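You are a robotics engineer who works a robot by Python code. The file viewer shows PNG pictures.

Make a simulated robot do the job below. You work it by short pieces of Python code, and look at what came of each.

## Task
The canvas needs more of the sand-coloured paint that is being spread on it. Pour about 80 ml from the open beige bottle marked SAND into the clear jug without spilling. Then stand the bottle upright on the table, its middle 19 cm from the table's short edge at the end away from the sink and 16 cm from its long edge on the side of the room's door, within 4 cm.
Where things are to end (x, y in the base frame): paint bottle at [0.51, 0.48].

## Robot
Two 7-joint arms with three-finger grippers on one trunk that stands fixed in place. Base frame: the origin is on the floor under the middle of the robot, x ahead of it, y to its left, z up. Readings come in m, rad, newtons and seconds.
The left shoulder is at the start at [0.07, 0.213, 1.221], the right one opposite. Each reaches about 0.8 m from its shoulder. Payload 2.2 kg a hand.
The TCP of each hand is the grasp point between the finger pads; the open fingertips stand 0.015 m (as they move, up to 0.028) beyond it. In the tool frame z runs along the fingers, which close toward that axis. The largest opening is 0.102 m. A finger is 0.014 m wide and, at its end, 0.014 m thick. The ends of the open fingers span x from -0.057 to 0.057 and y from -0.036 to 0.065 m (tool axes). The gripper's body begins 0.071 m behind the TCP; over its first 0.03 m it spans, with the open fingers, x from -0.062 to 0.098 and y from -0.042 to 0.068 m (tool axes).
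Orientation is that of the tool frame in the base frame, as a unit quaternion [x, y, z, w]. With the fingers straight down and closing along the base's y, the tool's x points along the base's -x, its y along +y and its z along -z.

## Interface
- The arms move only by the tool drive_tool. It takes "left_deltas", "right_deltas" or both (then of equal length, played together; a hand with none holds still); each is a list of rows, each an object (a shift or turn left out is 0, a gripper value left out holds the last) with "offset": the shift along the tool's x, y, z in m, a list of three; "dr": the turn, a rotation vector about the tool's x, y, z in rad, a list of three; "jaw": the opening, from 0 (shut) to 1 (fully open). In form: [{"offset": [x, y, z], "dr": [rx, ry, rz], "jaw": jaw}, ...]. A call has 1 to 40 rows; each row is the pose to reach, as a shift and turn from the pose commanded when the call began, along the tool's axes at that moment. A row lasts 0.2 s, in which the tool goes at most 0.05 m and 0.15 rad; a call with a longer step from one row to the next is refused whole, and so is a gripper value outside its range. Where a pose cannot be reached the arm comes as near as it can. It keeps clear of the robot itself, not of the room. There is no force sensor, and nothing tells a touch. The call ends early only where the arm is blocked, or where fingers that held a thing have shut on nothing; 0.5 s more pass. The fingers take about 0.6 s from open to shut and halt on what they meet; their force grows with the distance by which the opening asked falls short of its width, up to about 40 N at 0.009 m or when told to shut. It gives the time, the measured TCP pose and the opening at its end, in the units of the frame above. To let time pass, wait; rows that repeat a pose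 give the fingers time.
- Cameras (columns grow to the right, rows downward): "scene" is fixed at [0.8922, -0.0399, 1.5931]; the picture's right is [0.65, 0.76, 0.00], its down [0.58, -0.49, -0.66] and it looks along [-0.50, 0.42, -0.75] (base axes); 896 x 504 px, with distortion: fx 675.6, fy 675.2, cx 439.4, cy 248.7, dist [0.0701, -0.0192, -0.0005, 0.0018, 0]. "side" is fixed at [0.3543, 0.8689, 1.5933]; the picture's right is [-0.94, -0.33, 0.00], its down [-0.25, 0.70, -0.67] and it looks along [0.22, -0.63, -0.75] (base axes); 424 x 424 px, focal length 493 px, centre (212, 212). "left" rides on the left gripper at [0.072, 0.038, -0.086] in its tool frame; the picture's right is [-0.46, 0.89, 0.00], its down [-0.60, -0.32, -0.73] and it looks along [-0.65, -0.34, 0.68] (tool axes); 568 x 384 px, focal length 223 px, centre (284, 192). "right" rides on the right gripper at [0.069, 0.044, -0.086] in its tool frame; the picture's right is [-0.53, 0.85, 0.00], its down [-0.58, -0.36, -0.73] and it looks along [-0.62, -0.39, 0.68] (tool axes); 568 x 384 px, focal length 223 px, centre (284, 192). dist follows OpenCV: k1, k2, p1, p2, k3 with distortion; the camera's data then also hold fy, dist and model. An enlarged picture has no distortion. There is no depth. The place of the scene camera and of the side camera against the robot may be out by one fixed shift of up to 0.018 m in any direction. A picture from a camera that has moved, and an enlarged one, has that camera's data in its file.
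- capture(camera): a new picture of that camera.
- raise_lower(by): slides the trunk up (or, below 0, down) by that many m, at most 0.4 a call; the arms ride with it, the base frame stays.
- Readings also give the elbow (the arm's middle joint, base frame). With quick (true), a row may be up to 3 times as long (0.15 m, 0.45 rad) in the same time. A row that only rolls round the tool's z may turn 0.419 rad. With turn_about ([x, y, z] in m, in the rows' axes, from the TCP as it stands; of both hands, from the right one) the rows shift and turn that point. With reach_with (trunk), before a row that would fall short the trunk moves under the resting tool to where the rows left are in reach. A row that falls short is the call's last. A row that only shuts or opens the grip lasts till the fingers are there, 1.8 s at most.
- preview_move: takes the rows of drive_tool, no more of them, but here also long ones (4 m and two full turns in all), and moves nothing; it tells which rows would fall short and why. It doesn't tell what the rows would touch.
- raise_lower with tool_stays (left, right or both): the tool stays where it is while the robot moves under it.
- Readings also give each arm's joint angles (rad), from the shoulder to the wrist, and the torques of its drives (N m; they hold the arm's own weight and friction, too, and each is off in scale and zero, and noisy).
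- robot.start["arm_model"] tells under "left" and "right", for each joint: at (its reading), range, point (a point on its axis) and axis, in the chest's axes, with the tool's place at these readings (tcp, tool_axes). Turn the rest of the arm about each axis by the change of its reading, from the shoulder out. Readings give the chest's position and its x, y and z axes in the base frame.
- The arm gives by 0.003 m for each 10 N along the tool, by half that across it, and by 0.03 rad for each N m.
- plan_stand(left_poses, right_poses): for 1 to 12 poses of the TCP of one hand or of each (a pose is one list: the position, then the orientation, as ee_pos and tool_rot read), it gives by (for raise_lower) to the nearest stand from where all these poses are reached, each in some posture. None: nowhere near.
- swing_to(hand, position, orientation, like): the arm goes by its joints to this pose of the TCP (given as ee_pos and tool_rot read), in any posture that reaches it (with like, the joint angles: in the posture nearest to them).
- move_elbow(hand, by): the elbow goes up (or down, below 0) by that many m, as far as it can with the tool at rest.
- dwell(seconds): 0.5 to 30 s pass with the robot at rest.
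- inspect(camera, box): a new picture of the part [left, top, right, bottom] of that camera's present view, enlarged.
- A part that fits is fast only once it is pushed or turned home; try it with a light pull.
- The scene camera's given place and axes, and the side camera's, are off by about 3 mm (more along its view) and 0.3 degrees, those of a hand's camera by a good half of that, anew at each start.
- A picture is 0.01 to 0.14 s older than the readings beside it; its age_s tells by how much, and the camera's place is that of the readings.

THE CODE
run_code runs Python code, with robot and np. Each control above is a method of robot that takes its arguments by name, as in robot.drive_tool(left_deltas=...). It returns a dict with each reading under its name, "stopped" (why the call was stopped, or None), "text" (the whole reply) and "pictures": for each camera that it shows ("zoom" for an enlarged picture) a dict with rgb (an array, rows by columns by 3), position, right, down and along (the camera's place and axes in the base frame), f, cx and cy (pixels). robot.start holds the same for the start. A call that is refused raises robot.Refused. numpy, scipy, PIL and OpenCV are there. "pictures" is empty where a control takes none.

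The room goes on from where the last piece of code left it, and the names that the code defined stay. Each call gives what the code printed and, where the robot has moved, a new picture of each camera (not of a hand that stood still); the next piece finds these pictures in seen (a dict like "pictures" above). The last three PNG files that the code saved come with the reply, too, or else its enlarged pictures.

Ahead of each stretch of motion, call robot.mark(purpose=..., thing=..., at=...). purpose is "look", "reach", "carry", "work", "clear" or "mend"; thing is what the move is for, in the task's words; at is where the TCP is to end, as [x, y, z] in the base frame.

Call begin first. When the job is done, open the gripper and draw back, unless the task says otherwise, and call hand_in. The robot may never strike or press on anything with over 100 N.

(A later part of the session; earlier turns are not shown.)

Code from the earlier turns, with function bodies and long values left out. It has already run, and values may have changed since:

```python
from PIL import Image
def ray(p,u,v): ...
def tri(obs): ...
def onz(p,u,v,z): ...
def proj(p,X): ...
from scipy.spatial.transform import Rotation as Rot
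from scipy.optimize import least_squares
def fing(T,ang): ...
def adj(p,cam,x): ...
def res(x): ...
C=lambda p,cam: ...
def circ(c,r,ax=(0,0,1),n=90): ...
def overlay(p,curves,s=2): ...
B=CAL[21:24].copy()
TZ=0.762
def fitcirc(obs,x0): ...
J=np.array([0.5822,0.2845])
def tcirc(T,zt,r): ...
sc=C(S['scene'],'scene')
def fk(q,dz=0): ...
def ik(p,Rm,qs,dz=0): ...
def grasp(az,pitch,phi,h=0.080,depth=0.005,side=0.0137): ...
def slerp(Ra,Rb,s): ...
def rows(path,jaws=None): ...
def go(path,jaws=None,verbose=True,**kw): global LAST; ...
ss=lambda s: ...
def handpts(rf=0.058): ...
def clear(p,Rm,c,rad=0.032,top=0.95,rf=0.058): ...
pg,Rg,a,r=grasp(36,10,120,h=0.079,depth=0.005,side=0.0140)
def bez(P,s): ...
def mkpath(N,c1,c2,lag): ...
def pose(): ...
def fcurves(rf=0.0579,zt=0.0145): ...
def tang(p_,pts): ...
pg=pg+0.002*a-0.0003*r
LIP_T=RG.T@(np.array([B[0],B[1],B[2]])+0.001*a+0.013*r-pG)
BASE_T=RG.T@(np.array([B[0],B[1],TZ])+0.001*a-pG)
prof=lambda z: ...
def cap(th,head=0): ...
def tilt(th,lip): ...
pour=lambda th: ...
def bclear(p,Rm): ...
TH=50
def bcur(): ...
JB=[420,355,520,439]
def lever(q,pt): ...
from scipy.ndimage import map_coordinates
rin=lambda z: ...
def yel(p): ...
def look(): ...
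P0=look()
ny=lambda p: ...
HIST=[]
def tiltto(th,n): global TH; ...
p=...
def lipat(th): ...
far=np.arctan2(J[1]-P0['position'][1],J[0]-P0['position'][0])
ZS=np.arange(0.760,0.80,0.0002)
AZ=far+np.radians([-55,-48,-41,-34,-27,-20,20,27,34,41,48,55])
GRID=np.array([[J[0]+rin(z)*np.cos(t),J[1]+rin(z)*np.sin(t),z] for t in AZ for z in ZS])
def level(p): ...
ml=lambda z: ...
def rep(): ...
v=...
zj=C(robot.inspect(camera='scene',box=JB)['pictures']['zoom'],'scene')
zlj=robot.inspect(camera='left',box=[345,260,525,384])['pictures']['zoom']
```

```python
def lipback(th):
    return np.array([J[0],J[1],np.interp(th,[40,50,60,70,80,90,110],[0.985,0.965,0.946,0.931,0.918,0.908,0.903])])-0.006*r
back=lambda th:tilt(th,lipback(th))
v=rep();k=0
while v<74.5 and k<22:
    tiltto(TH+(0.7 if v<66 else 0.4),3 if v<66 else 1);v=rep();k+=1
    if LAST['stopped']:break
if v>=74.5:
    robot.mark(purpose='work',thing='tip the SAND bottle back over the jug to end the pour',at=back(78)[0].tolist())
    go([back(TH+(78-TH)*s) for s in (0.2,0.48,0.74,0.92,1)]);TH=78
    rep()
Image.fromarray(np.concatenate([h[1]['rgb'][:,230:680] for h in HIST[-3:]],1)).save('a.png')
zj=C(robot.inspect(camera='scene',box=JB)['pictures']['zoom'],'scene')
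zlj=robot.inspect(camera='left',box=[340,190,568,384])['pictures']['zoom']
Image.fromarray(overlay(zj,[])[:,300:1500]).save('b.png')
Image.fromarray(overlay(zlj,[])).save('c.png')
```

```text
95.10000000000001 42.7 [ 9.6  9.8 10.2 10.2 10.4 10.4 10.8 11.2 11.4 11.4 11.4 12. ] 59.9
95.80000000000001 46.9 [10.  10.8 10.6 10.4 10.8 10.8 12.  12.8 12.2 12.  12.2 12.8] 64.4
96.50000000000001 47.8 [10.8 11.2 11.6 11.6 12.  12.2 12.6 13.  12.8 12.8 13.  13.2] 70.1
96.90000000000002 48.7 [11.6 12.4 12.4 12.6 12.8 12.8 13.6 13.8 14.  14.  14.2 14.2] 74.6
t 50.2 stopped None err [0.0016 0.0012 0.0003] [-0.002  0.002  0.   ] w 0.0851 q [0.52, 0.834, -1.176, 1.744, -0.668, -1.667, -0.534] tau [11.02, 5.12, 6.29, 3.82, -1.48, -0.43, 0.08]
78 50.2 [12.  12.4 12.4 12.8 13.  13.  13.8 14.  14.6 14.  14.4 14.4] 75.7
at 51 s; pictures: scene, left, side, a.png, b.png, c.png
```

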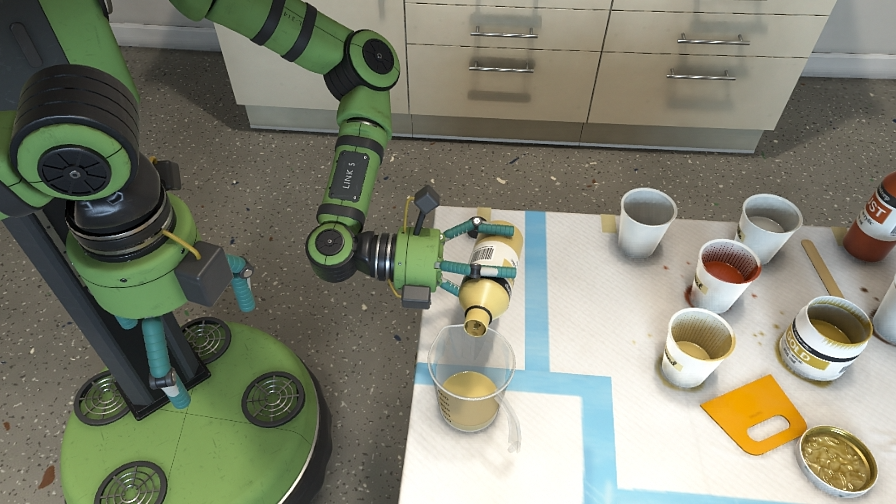

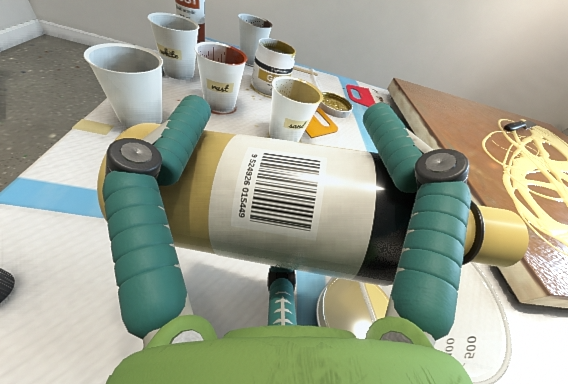

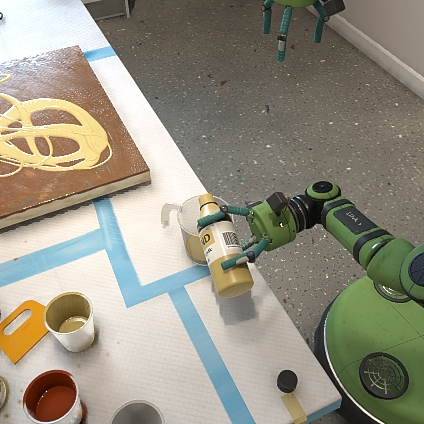

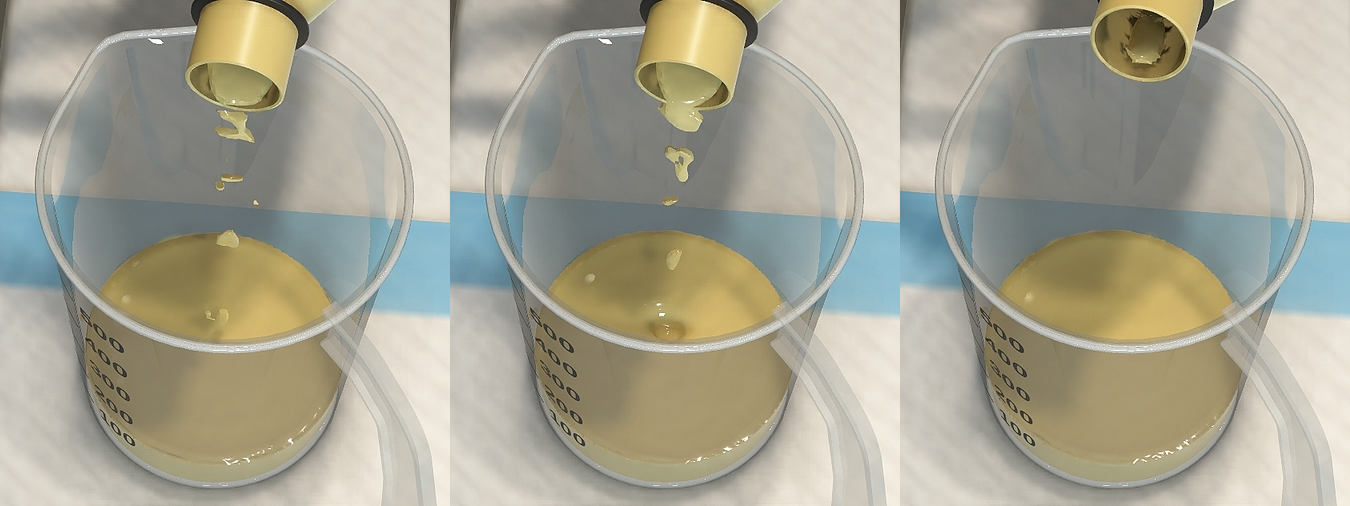

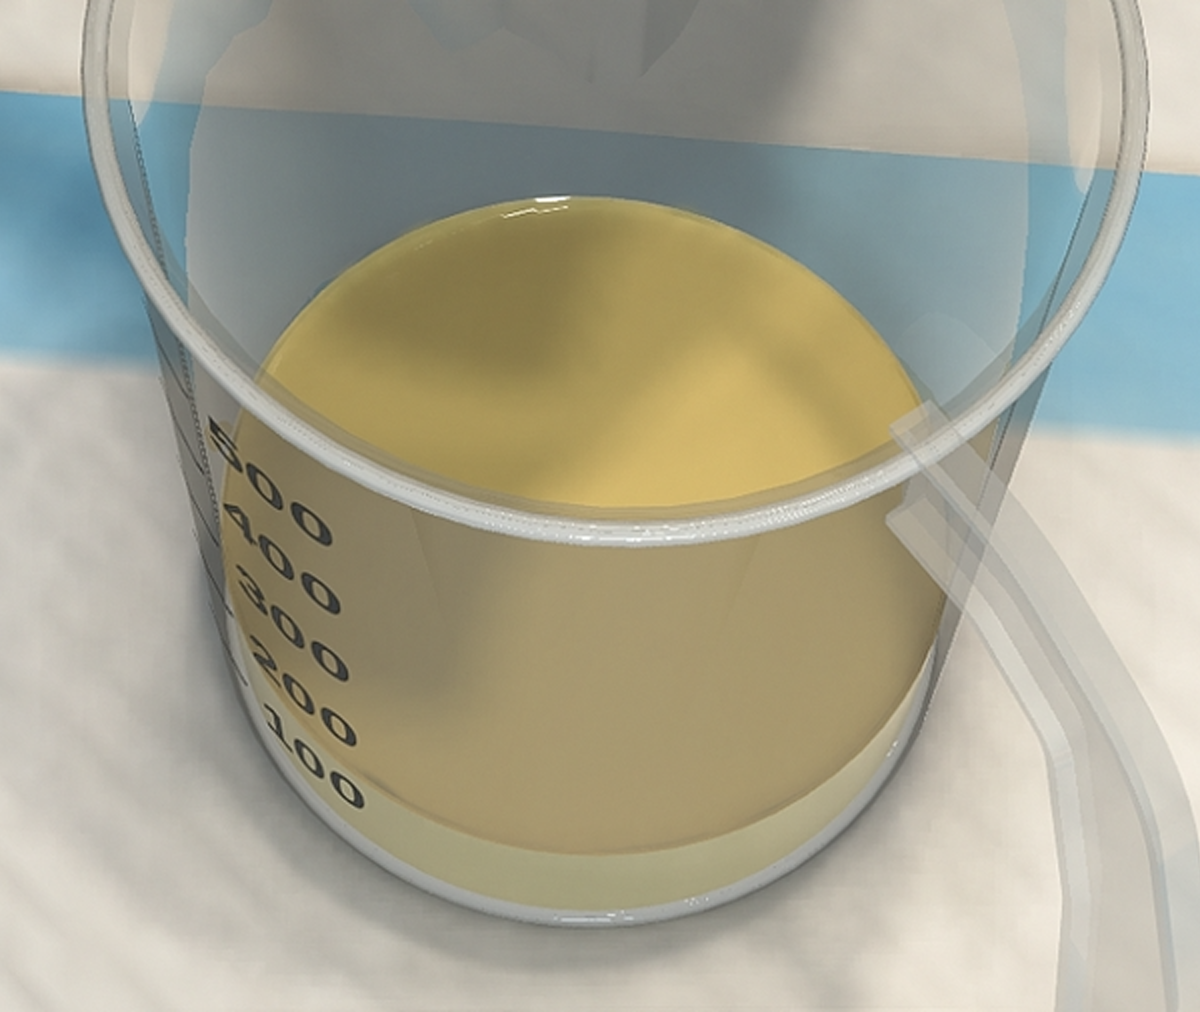

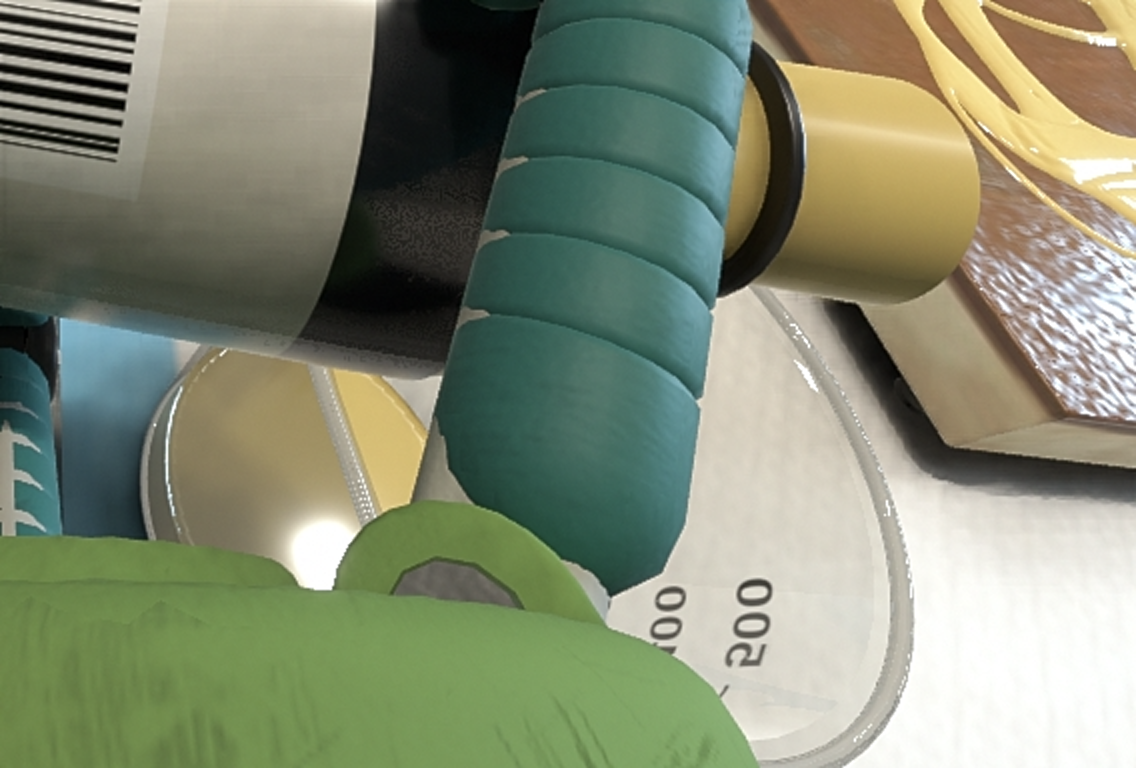

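```python
rep()
zj=C(robot.inspect(camera='scene',box=JB)['pictures']['zoom'],'scene')
pts=np.array([(575,195),(400,238),(300,315),(760,238),(880,345),(222,520),(600,855),(480,838),(400,803),(760,822),(850,762),(910,690)],float)
pts=(pts+[300,0])/2
ring=(np.array([(880,291),(700,333),(1050,335),(1150,412),(890,916),(720,882),(1060,878),(1180,778),(590,775),(620,398)],float))/2
def fc_(pts,z=None,c=None):
    def f(x):
        cc=x[:2] if c is None else c;z_=z if z is not None else x[2]
        return [np.hypot(*(onz(zj,u,v,z_)[:2]-cc))-x[3] for u,v in pts]
    s=least_squares(f,[*J,0.78,0.04]);return s.x.round(4),np.abs(s.fun).max().round(4)
x,e=fc_(ring,z=0.7637);print('base ring',x,e)
y,e=fc_(pts,c=x[:2]);print('paint surface',y,e)
print('by the marks',(y[2]-0.7674)/0.01715*100)
for fl in(0.765,0.766,0.767):
    h=y[2]-fl;print('floor',fl,np.pi*(y[3]-0.103*h/2)**2*h*1e6)
Image.fromarray(zj['rgb']).save('a.png')
# table edges for the placing spot
e1=[onz(sc,u,v,0.763)[:2] for u,v in[(435,212),(399,500)]];e2=[onz(sc,u,v,0.763)[:2] for u,v in[(445,206),(820,227)]]
dist=lambda e,p:abs(np.linalg.det([e[1]-e[0],p-e[0]]))/np.linalg.norm(e[1]-e[0])
print('long',dist(e1,np.array([.51,.48])),'short',dist(e2,np.array([.51,.48])))
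```

```text
78 50.2 [12.4 12.6 13.  13.4 13.6 13.8 14.4 14.6 15.  14.8 14.8 14.8] 79.7
base ring [0.5816 0.2844 0.7793 0.0389] 0.0005
paint surface [ 0.5822 -6.8194  0.7821  0.0404] 0.0007
by the marks 85.71428571428599
floor 0.765 83.90069701512375
floor 0.766 79.2002417354263
floor 0.767 74.47444576415715
long 0.1653458441523333 short 0.18629429004459283
at 53 s; pictures: a.png
```

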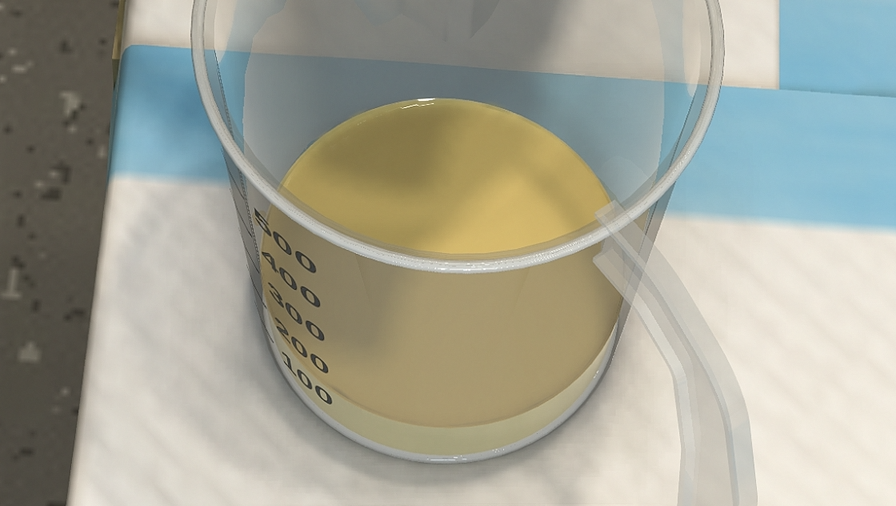

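```python
T=np.array([0.51,0.479])
pe=pg+np.r_[T-B[:2]-0.001*a[:2],0.0]
lipe=pe+Rg@LIP_T;l0=lipback(78)
N=25
ret=[tilt(78*(1-ss(i/(N-6))),bez([l0,l0+[0,0,0.12]-0.005*r,lipe+[0,0,0.10],lipe],ss(i/N))) for i in range(1,N+1)]
for i,(p,Rm) in enumerate(ret):
    l=p+Rm@LIP_T;print(i,np.degrees(Rot.from_matrix(Rm@Rg.T).magnitude()).round(),l.round(3),np.linalg.norm(l[:2]-J).round(3),*bclear(p,Rm),*clear(p,Rm,J,0.06,0.877,0.051),clear(p,Rm,[0.543,0.688],0.045,0.85)[0])
print(robot.preview_move(left_deltas=rows(ret))['text'])
```

```text
0 77.0 [0.579 0.289 0.922] 0.006 0.0146 0.1008 0.0295 0.0948 0.2279
1 76.0 [0.578 0.29  0.927] 0.006 0.0175 0.1 0.0301 0.0967 0.2271
2 73.0 [0.578 0.291 0.934] 0.007 0.0219 0.0987 0.0281 0.0996 0.2257
3 69.0 [0.577 0.292 0.944] 0.009 0.0273 0.097 0.0259 0.1034 0.2236
4 65.0 [0.576 0.296 0.954] 0.013 0.0332 0.0948 0.0238 0.1077 0.2206
5 60.0 [0.574 0.301 0.966] 0.018 0.0393 0.0923 0.0228 0.1125 0.2165
6 54.0 [0.572 0.308 0.977] 0.026 0.0453 0.0895 0.0232 0.1173 0.2114
7 48.0 [0.568 0.317 0.988] 0.036 0.0512 0.0866 0.0251 0.1221 0.2053
8 42.0 [0.564 0.329 0.998] 0.048 0.0568 0.0836 0.0283 0.1266 0.1984
9 36.0 [0.56  0.342 1.006] 0.062 0.0623 0.0807 0.0324 0.1306 0.1908
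10 30.0 [0.554 0.357 1.012] 0.078 0.0677 0.0777 0.0372 0.1338 0.1829
11 24.0 [0.549 0.373 1.016] 0.094 0.0731 0.0748 0.0423 0.1261 0.1749
12 18.0 [0.543 0.388 1.018] 0.111 0.0784 0.0716 0.0477 0.1174 0.1671
13 13.0 [0.538 0.404 1.018] 0.127 0.0837 0.068 0.0529 0.1083 0.1597
14 9.0 [0.533 0.419 1.015] 0.143 0.0891 0.0637 0.058 0.0989 0.153
15 5.0 [0.529 0.432 1.01 ] 0.157 0.0944 0.0584 0.0627 0.0892 0.1471
16 2.0 [0.525 0.443 1.003] 0.168 0.0999 0.0521 0.0672 0.0793 0.1421
17 1.0 [0.522 0.452 0.995] 0.178 0.1056 0.0445 0.0717 0.0694 0.1373
18 0.0 [0.519 0.459 0.986] 0.185 0.1115 0.036 0.0766 0.0601 0.1324
19 0.0 [0.518 0.463 0.977] 0.19 0.1165 0.027 0.0813 0.0511 0.1283
20 0.0 [0.517 0.466 0.969] 0.193 0.1196 0.0184 0.0844 0.0425 0.1253
21 0.0 [0.516 0.468 0.961] 0.195 0.1212 0.0107 0.086 0.0348 0.1209
22 0.0 [0.516 0.468 0.955] 0.195 0.1219 0.0047 0.0867 0.0288 0.1181
23 0.0 [0.516 0.469 0.951] 0.196 0.122 0.0007 0.0868 0.0248 0.1167
24 0.0 [0.516 0.469 0.95 ] 0.196 0.1221 -0.0007 0.0869 0.0234 0.1162
every row is in reach
at 53 s; pictures: scene, side
```

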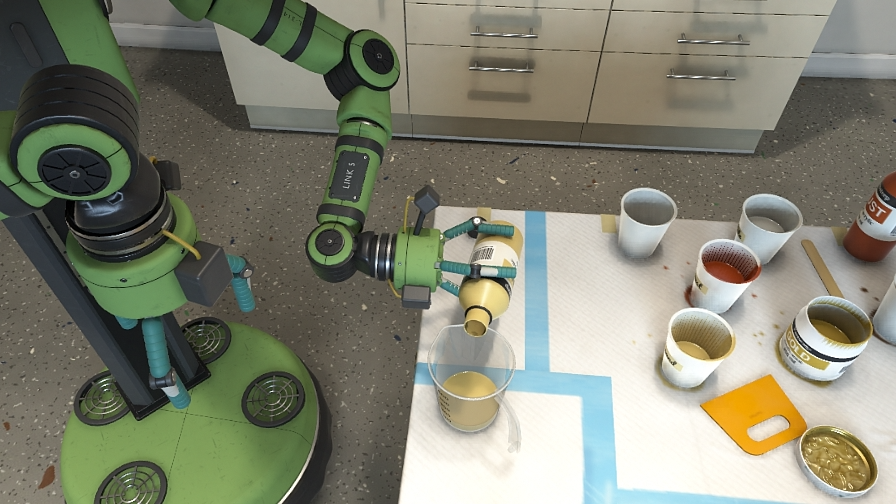

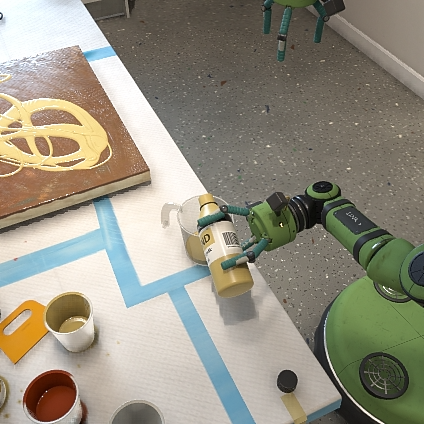

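```python
robot.mark(purpose='carry',thing='paint bottle',at=pe.tolist())
go(ret)
p,Rm=pose();print('base',p+Rm@BASE_T)
zl=robot.inspect(camera='left',box=[50,80,260,260])['pictures']['zoom']
zs_=robot.inspect(camera='side',box=[150,245,280,375])['pictures']['zoom']
zc=robot.inspect(camera='scene',box=[430,175,630,325])['pictures']['zoom']
Image.fromarray(zl['rgb']).save('a.png')
Image.fromarray(overlay(C(zs_,'side'),bcur())).save('b.png')
Image.fromarray(overlay(C(zc,'scene'),bcur())[:,300:1500]).save('c.png')
```

```text
t 58.9 stopped None err [0.0003 0.0004 0.0015] [ 0.001  0.    -0.001] w 0.0851 q [0.199, 0.981, -0.878, 1.511, -0.763, -1.072, 1.072] tau [8.28, 9.25, 6.2, 3.27, -0.97, -0.74, 0.1]
base [0.50835949 0.47983065 0.76285867]
at 59 s; pictures: scene, left, side, a.png, b.png, c.png
```

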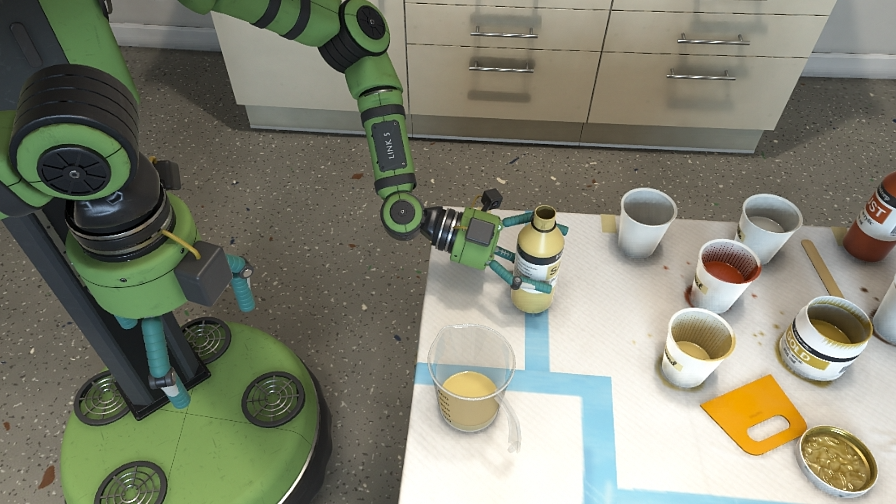

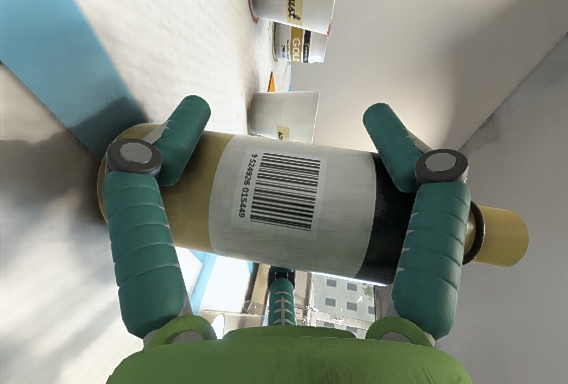

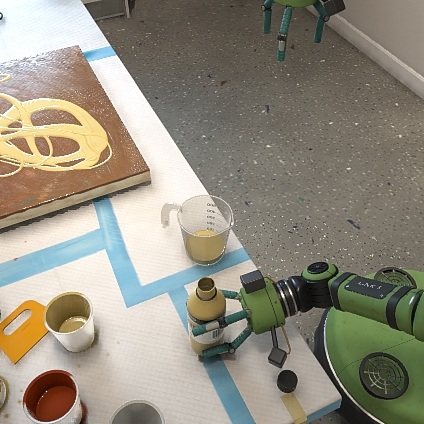

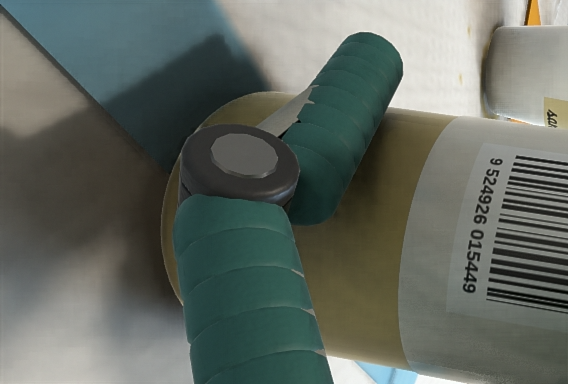

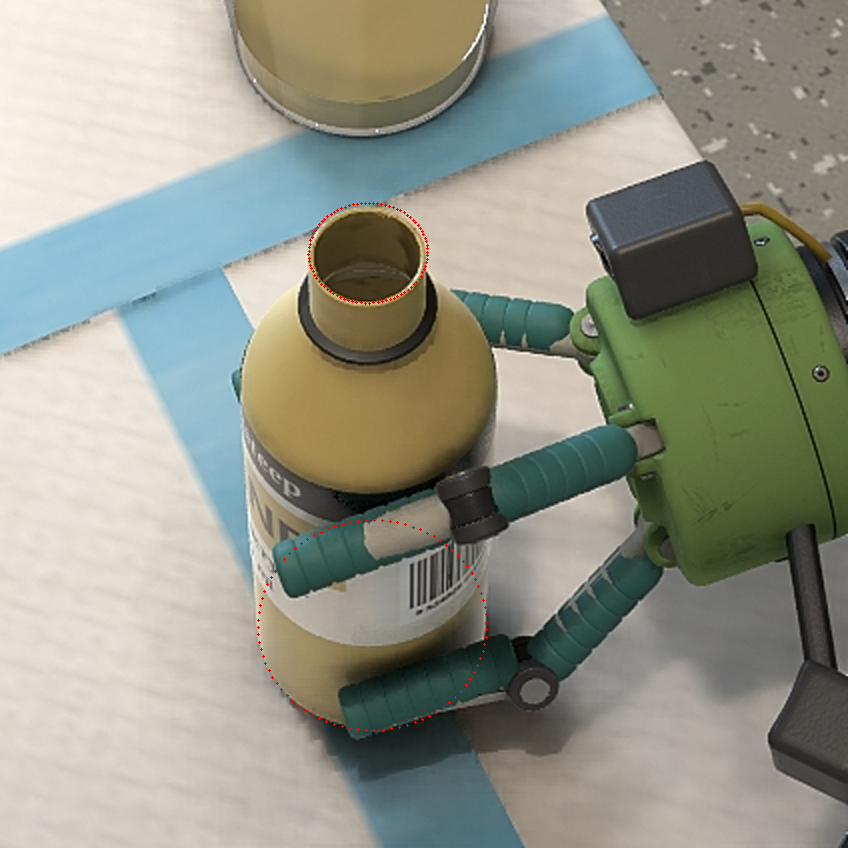

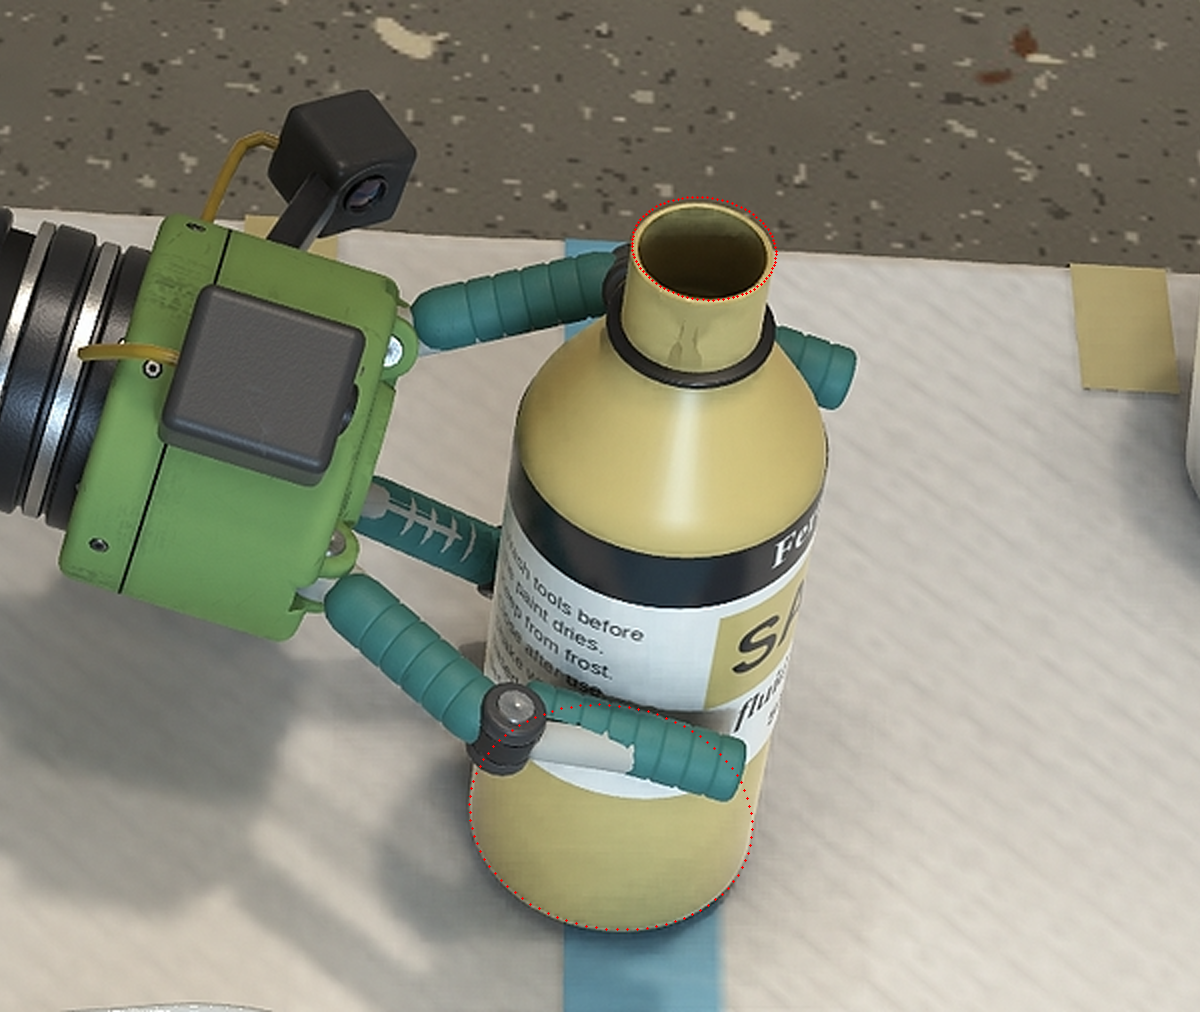

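```python
pend=pe-0.125*Rg[:,2]+np.array([0,0,0.03])
robot.mark(purpose='clear',thing='paint bottle',at=pend.tolist())
po=pe-0.0007*r
go([(pe,Rg),(po,Rg)],[0.9,1.0])
if LAST['left_width']>0.097:
    N=9
    go([(bez([po,po-0.07*Rg[:,2],po-0.11*Rg[:,2],pend],ss(i/N)),Rg) for i in range(1,N+1)])
zs_=robot.inspect(camera='side',box=[140,185,320,365])['pictures']['zoom']
zc=robot.inspect(camera='scene',box=[400,190,640,460])['pictures']['zoom']
zm=robot.inspect(camera='side',box=[172,193,244,267])['pictures']['zoom']
cur=[circ([0.51,0.48,B[2]],0.0141),circ([0.51,0.48,TZ+0.003],0.032)]
Image.fromarray(overlay(zm,[])).save('a.png')
Image.fromarray(overlay(C(zs_,'side'),cur)).save('b.png')
Image.fromarray(overlay(C(zc,'scene'),cur)[:,300:1500]).save('c.png')
```

```text
t 59.7 stopped None err [ 0.001  -0.0004  0.001 ] [ 0.    -0.002 -0.   ] w 0.1001 q [0.195, 0.981, -0.878, 1.511, -0.766, -1.073, 1.075] tau [7.92, 9.16, 5.65, 2.81, -0.93, -0.66, 0.07]
t 61.9 stopped None err [ 0.001  -0.0004  0.0012] [-0.001 -0.002 -0.001] w 0.1001 q [-0.033, 1.152, -0.906, 2.07, -0.77, -1.485, 0.99] tau [4.72, 8.47, 5.0, 4.04, -1.11, -0.72, -0.01]
at 62 s; pictures: scene, left, side, a.png, b.png, c.png
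```

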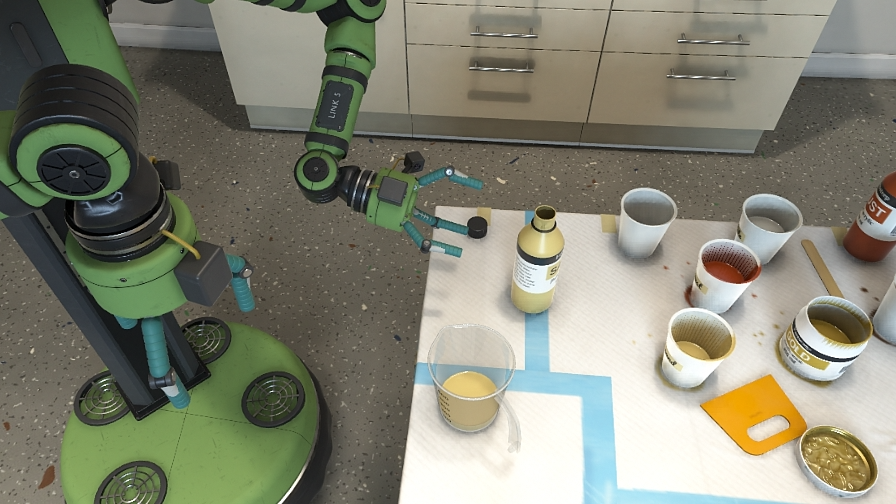

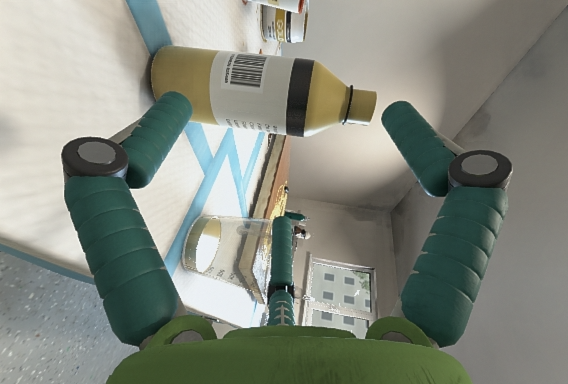

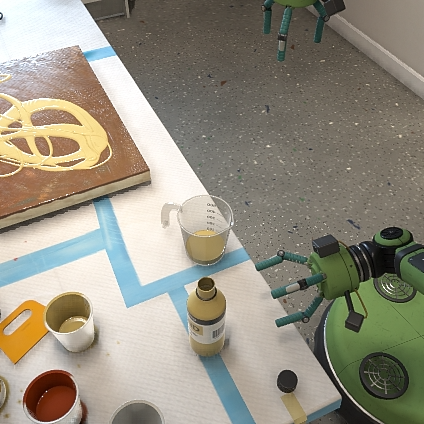

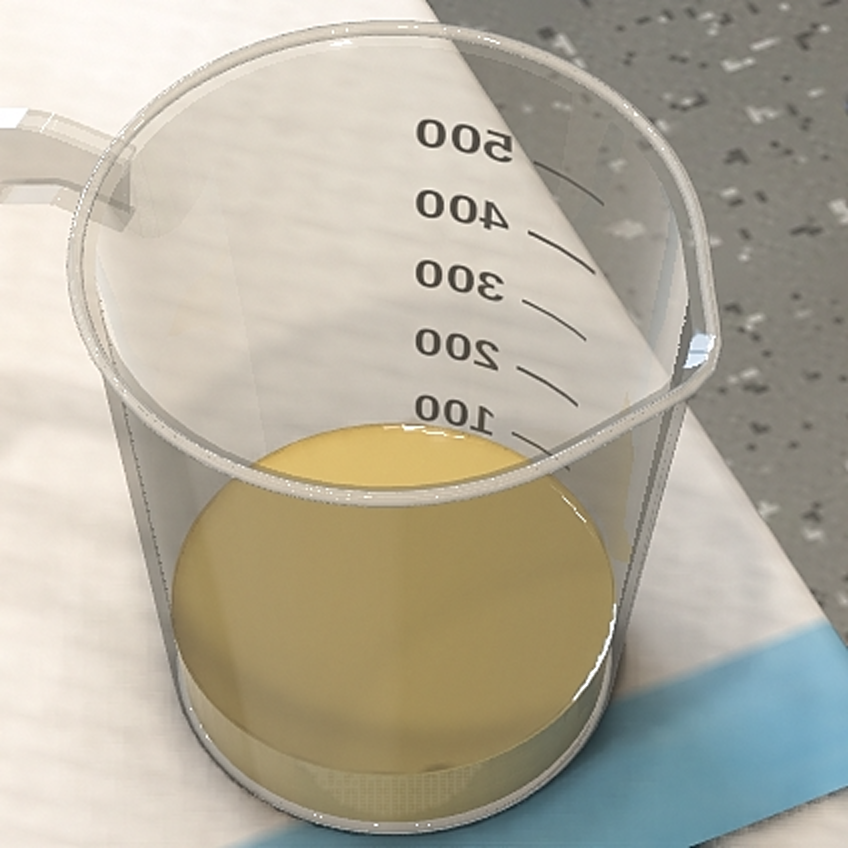

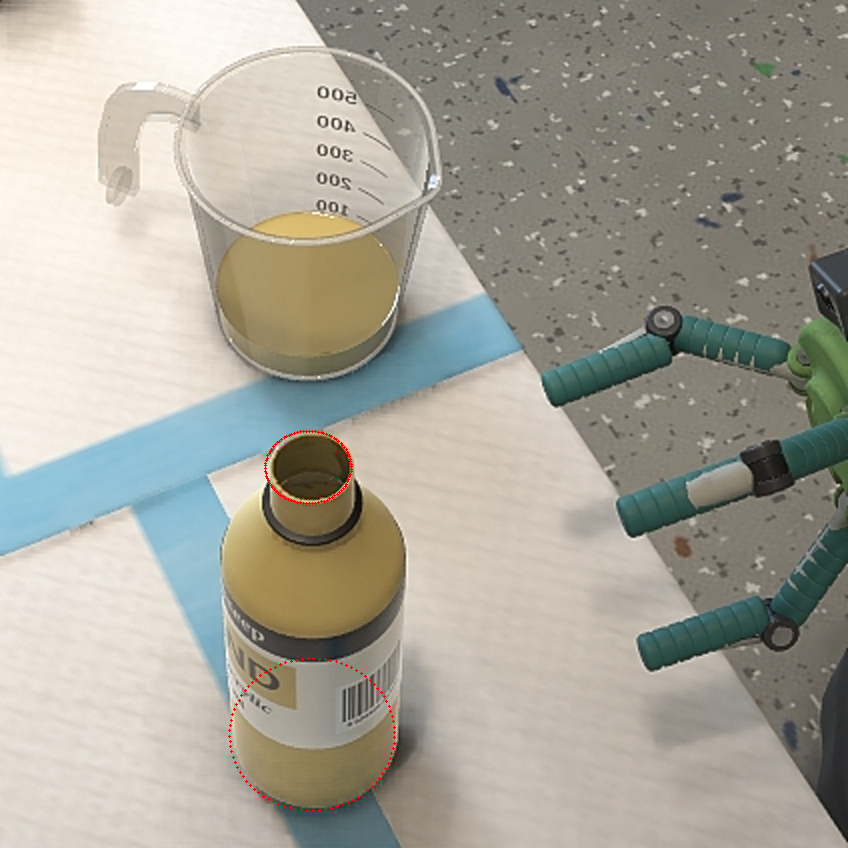

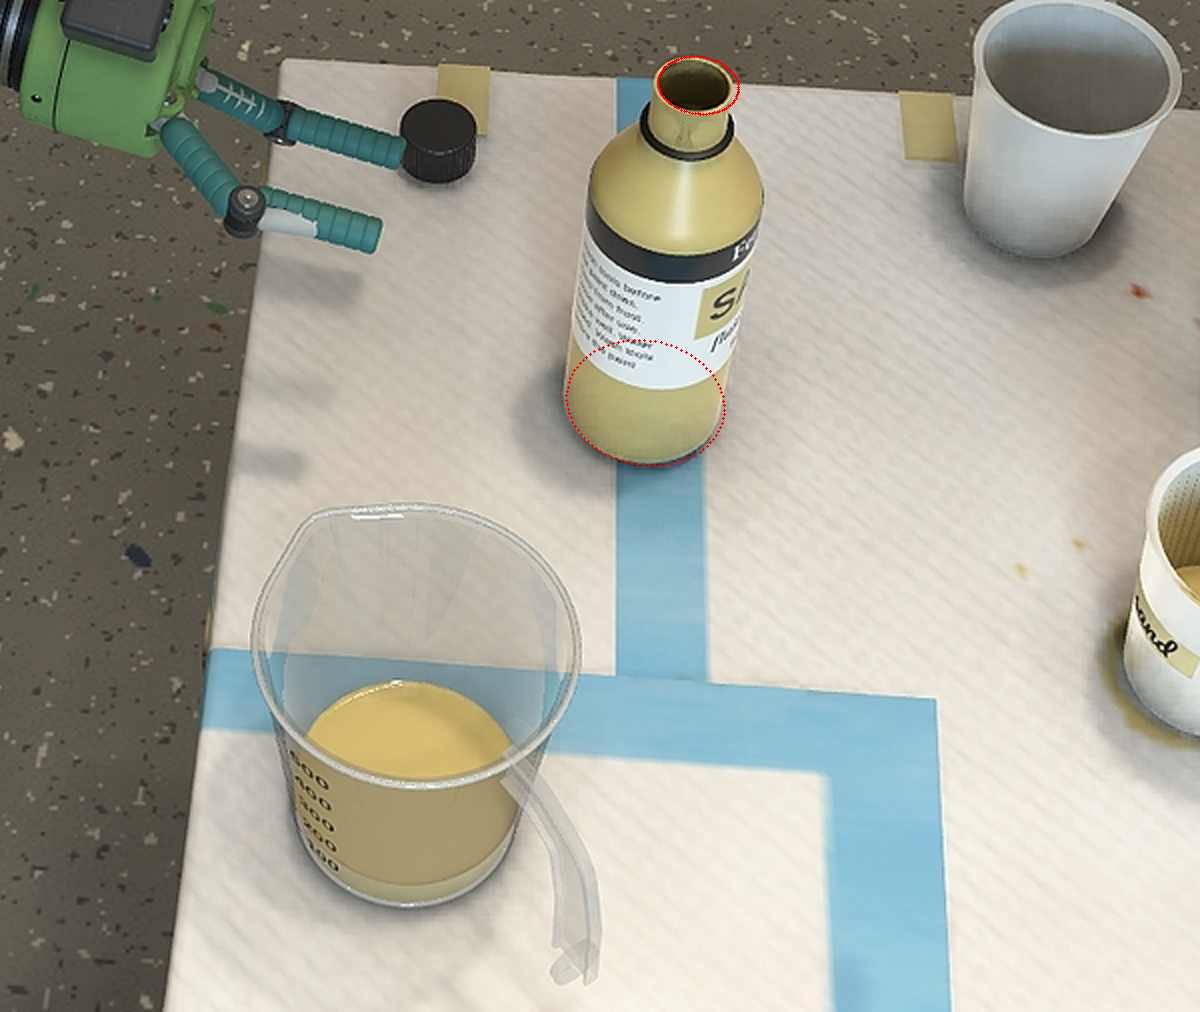

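Request:
hand_in()

```text
Handed in.
```

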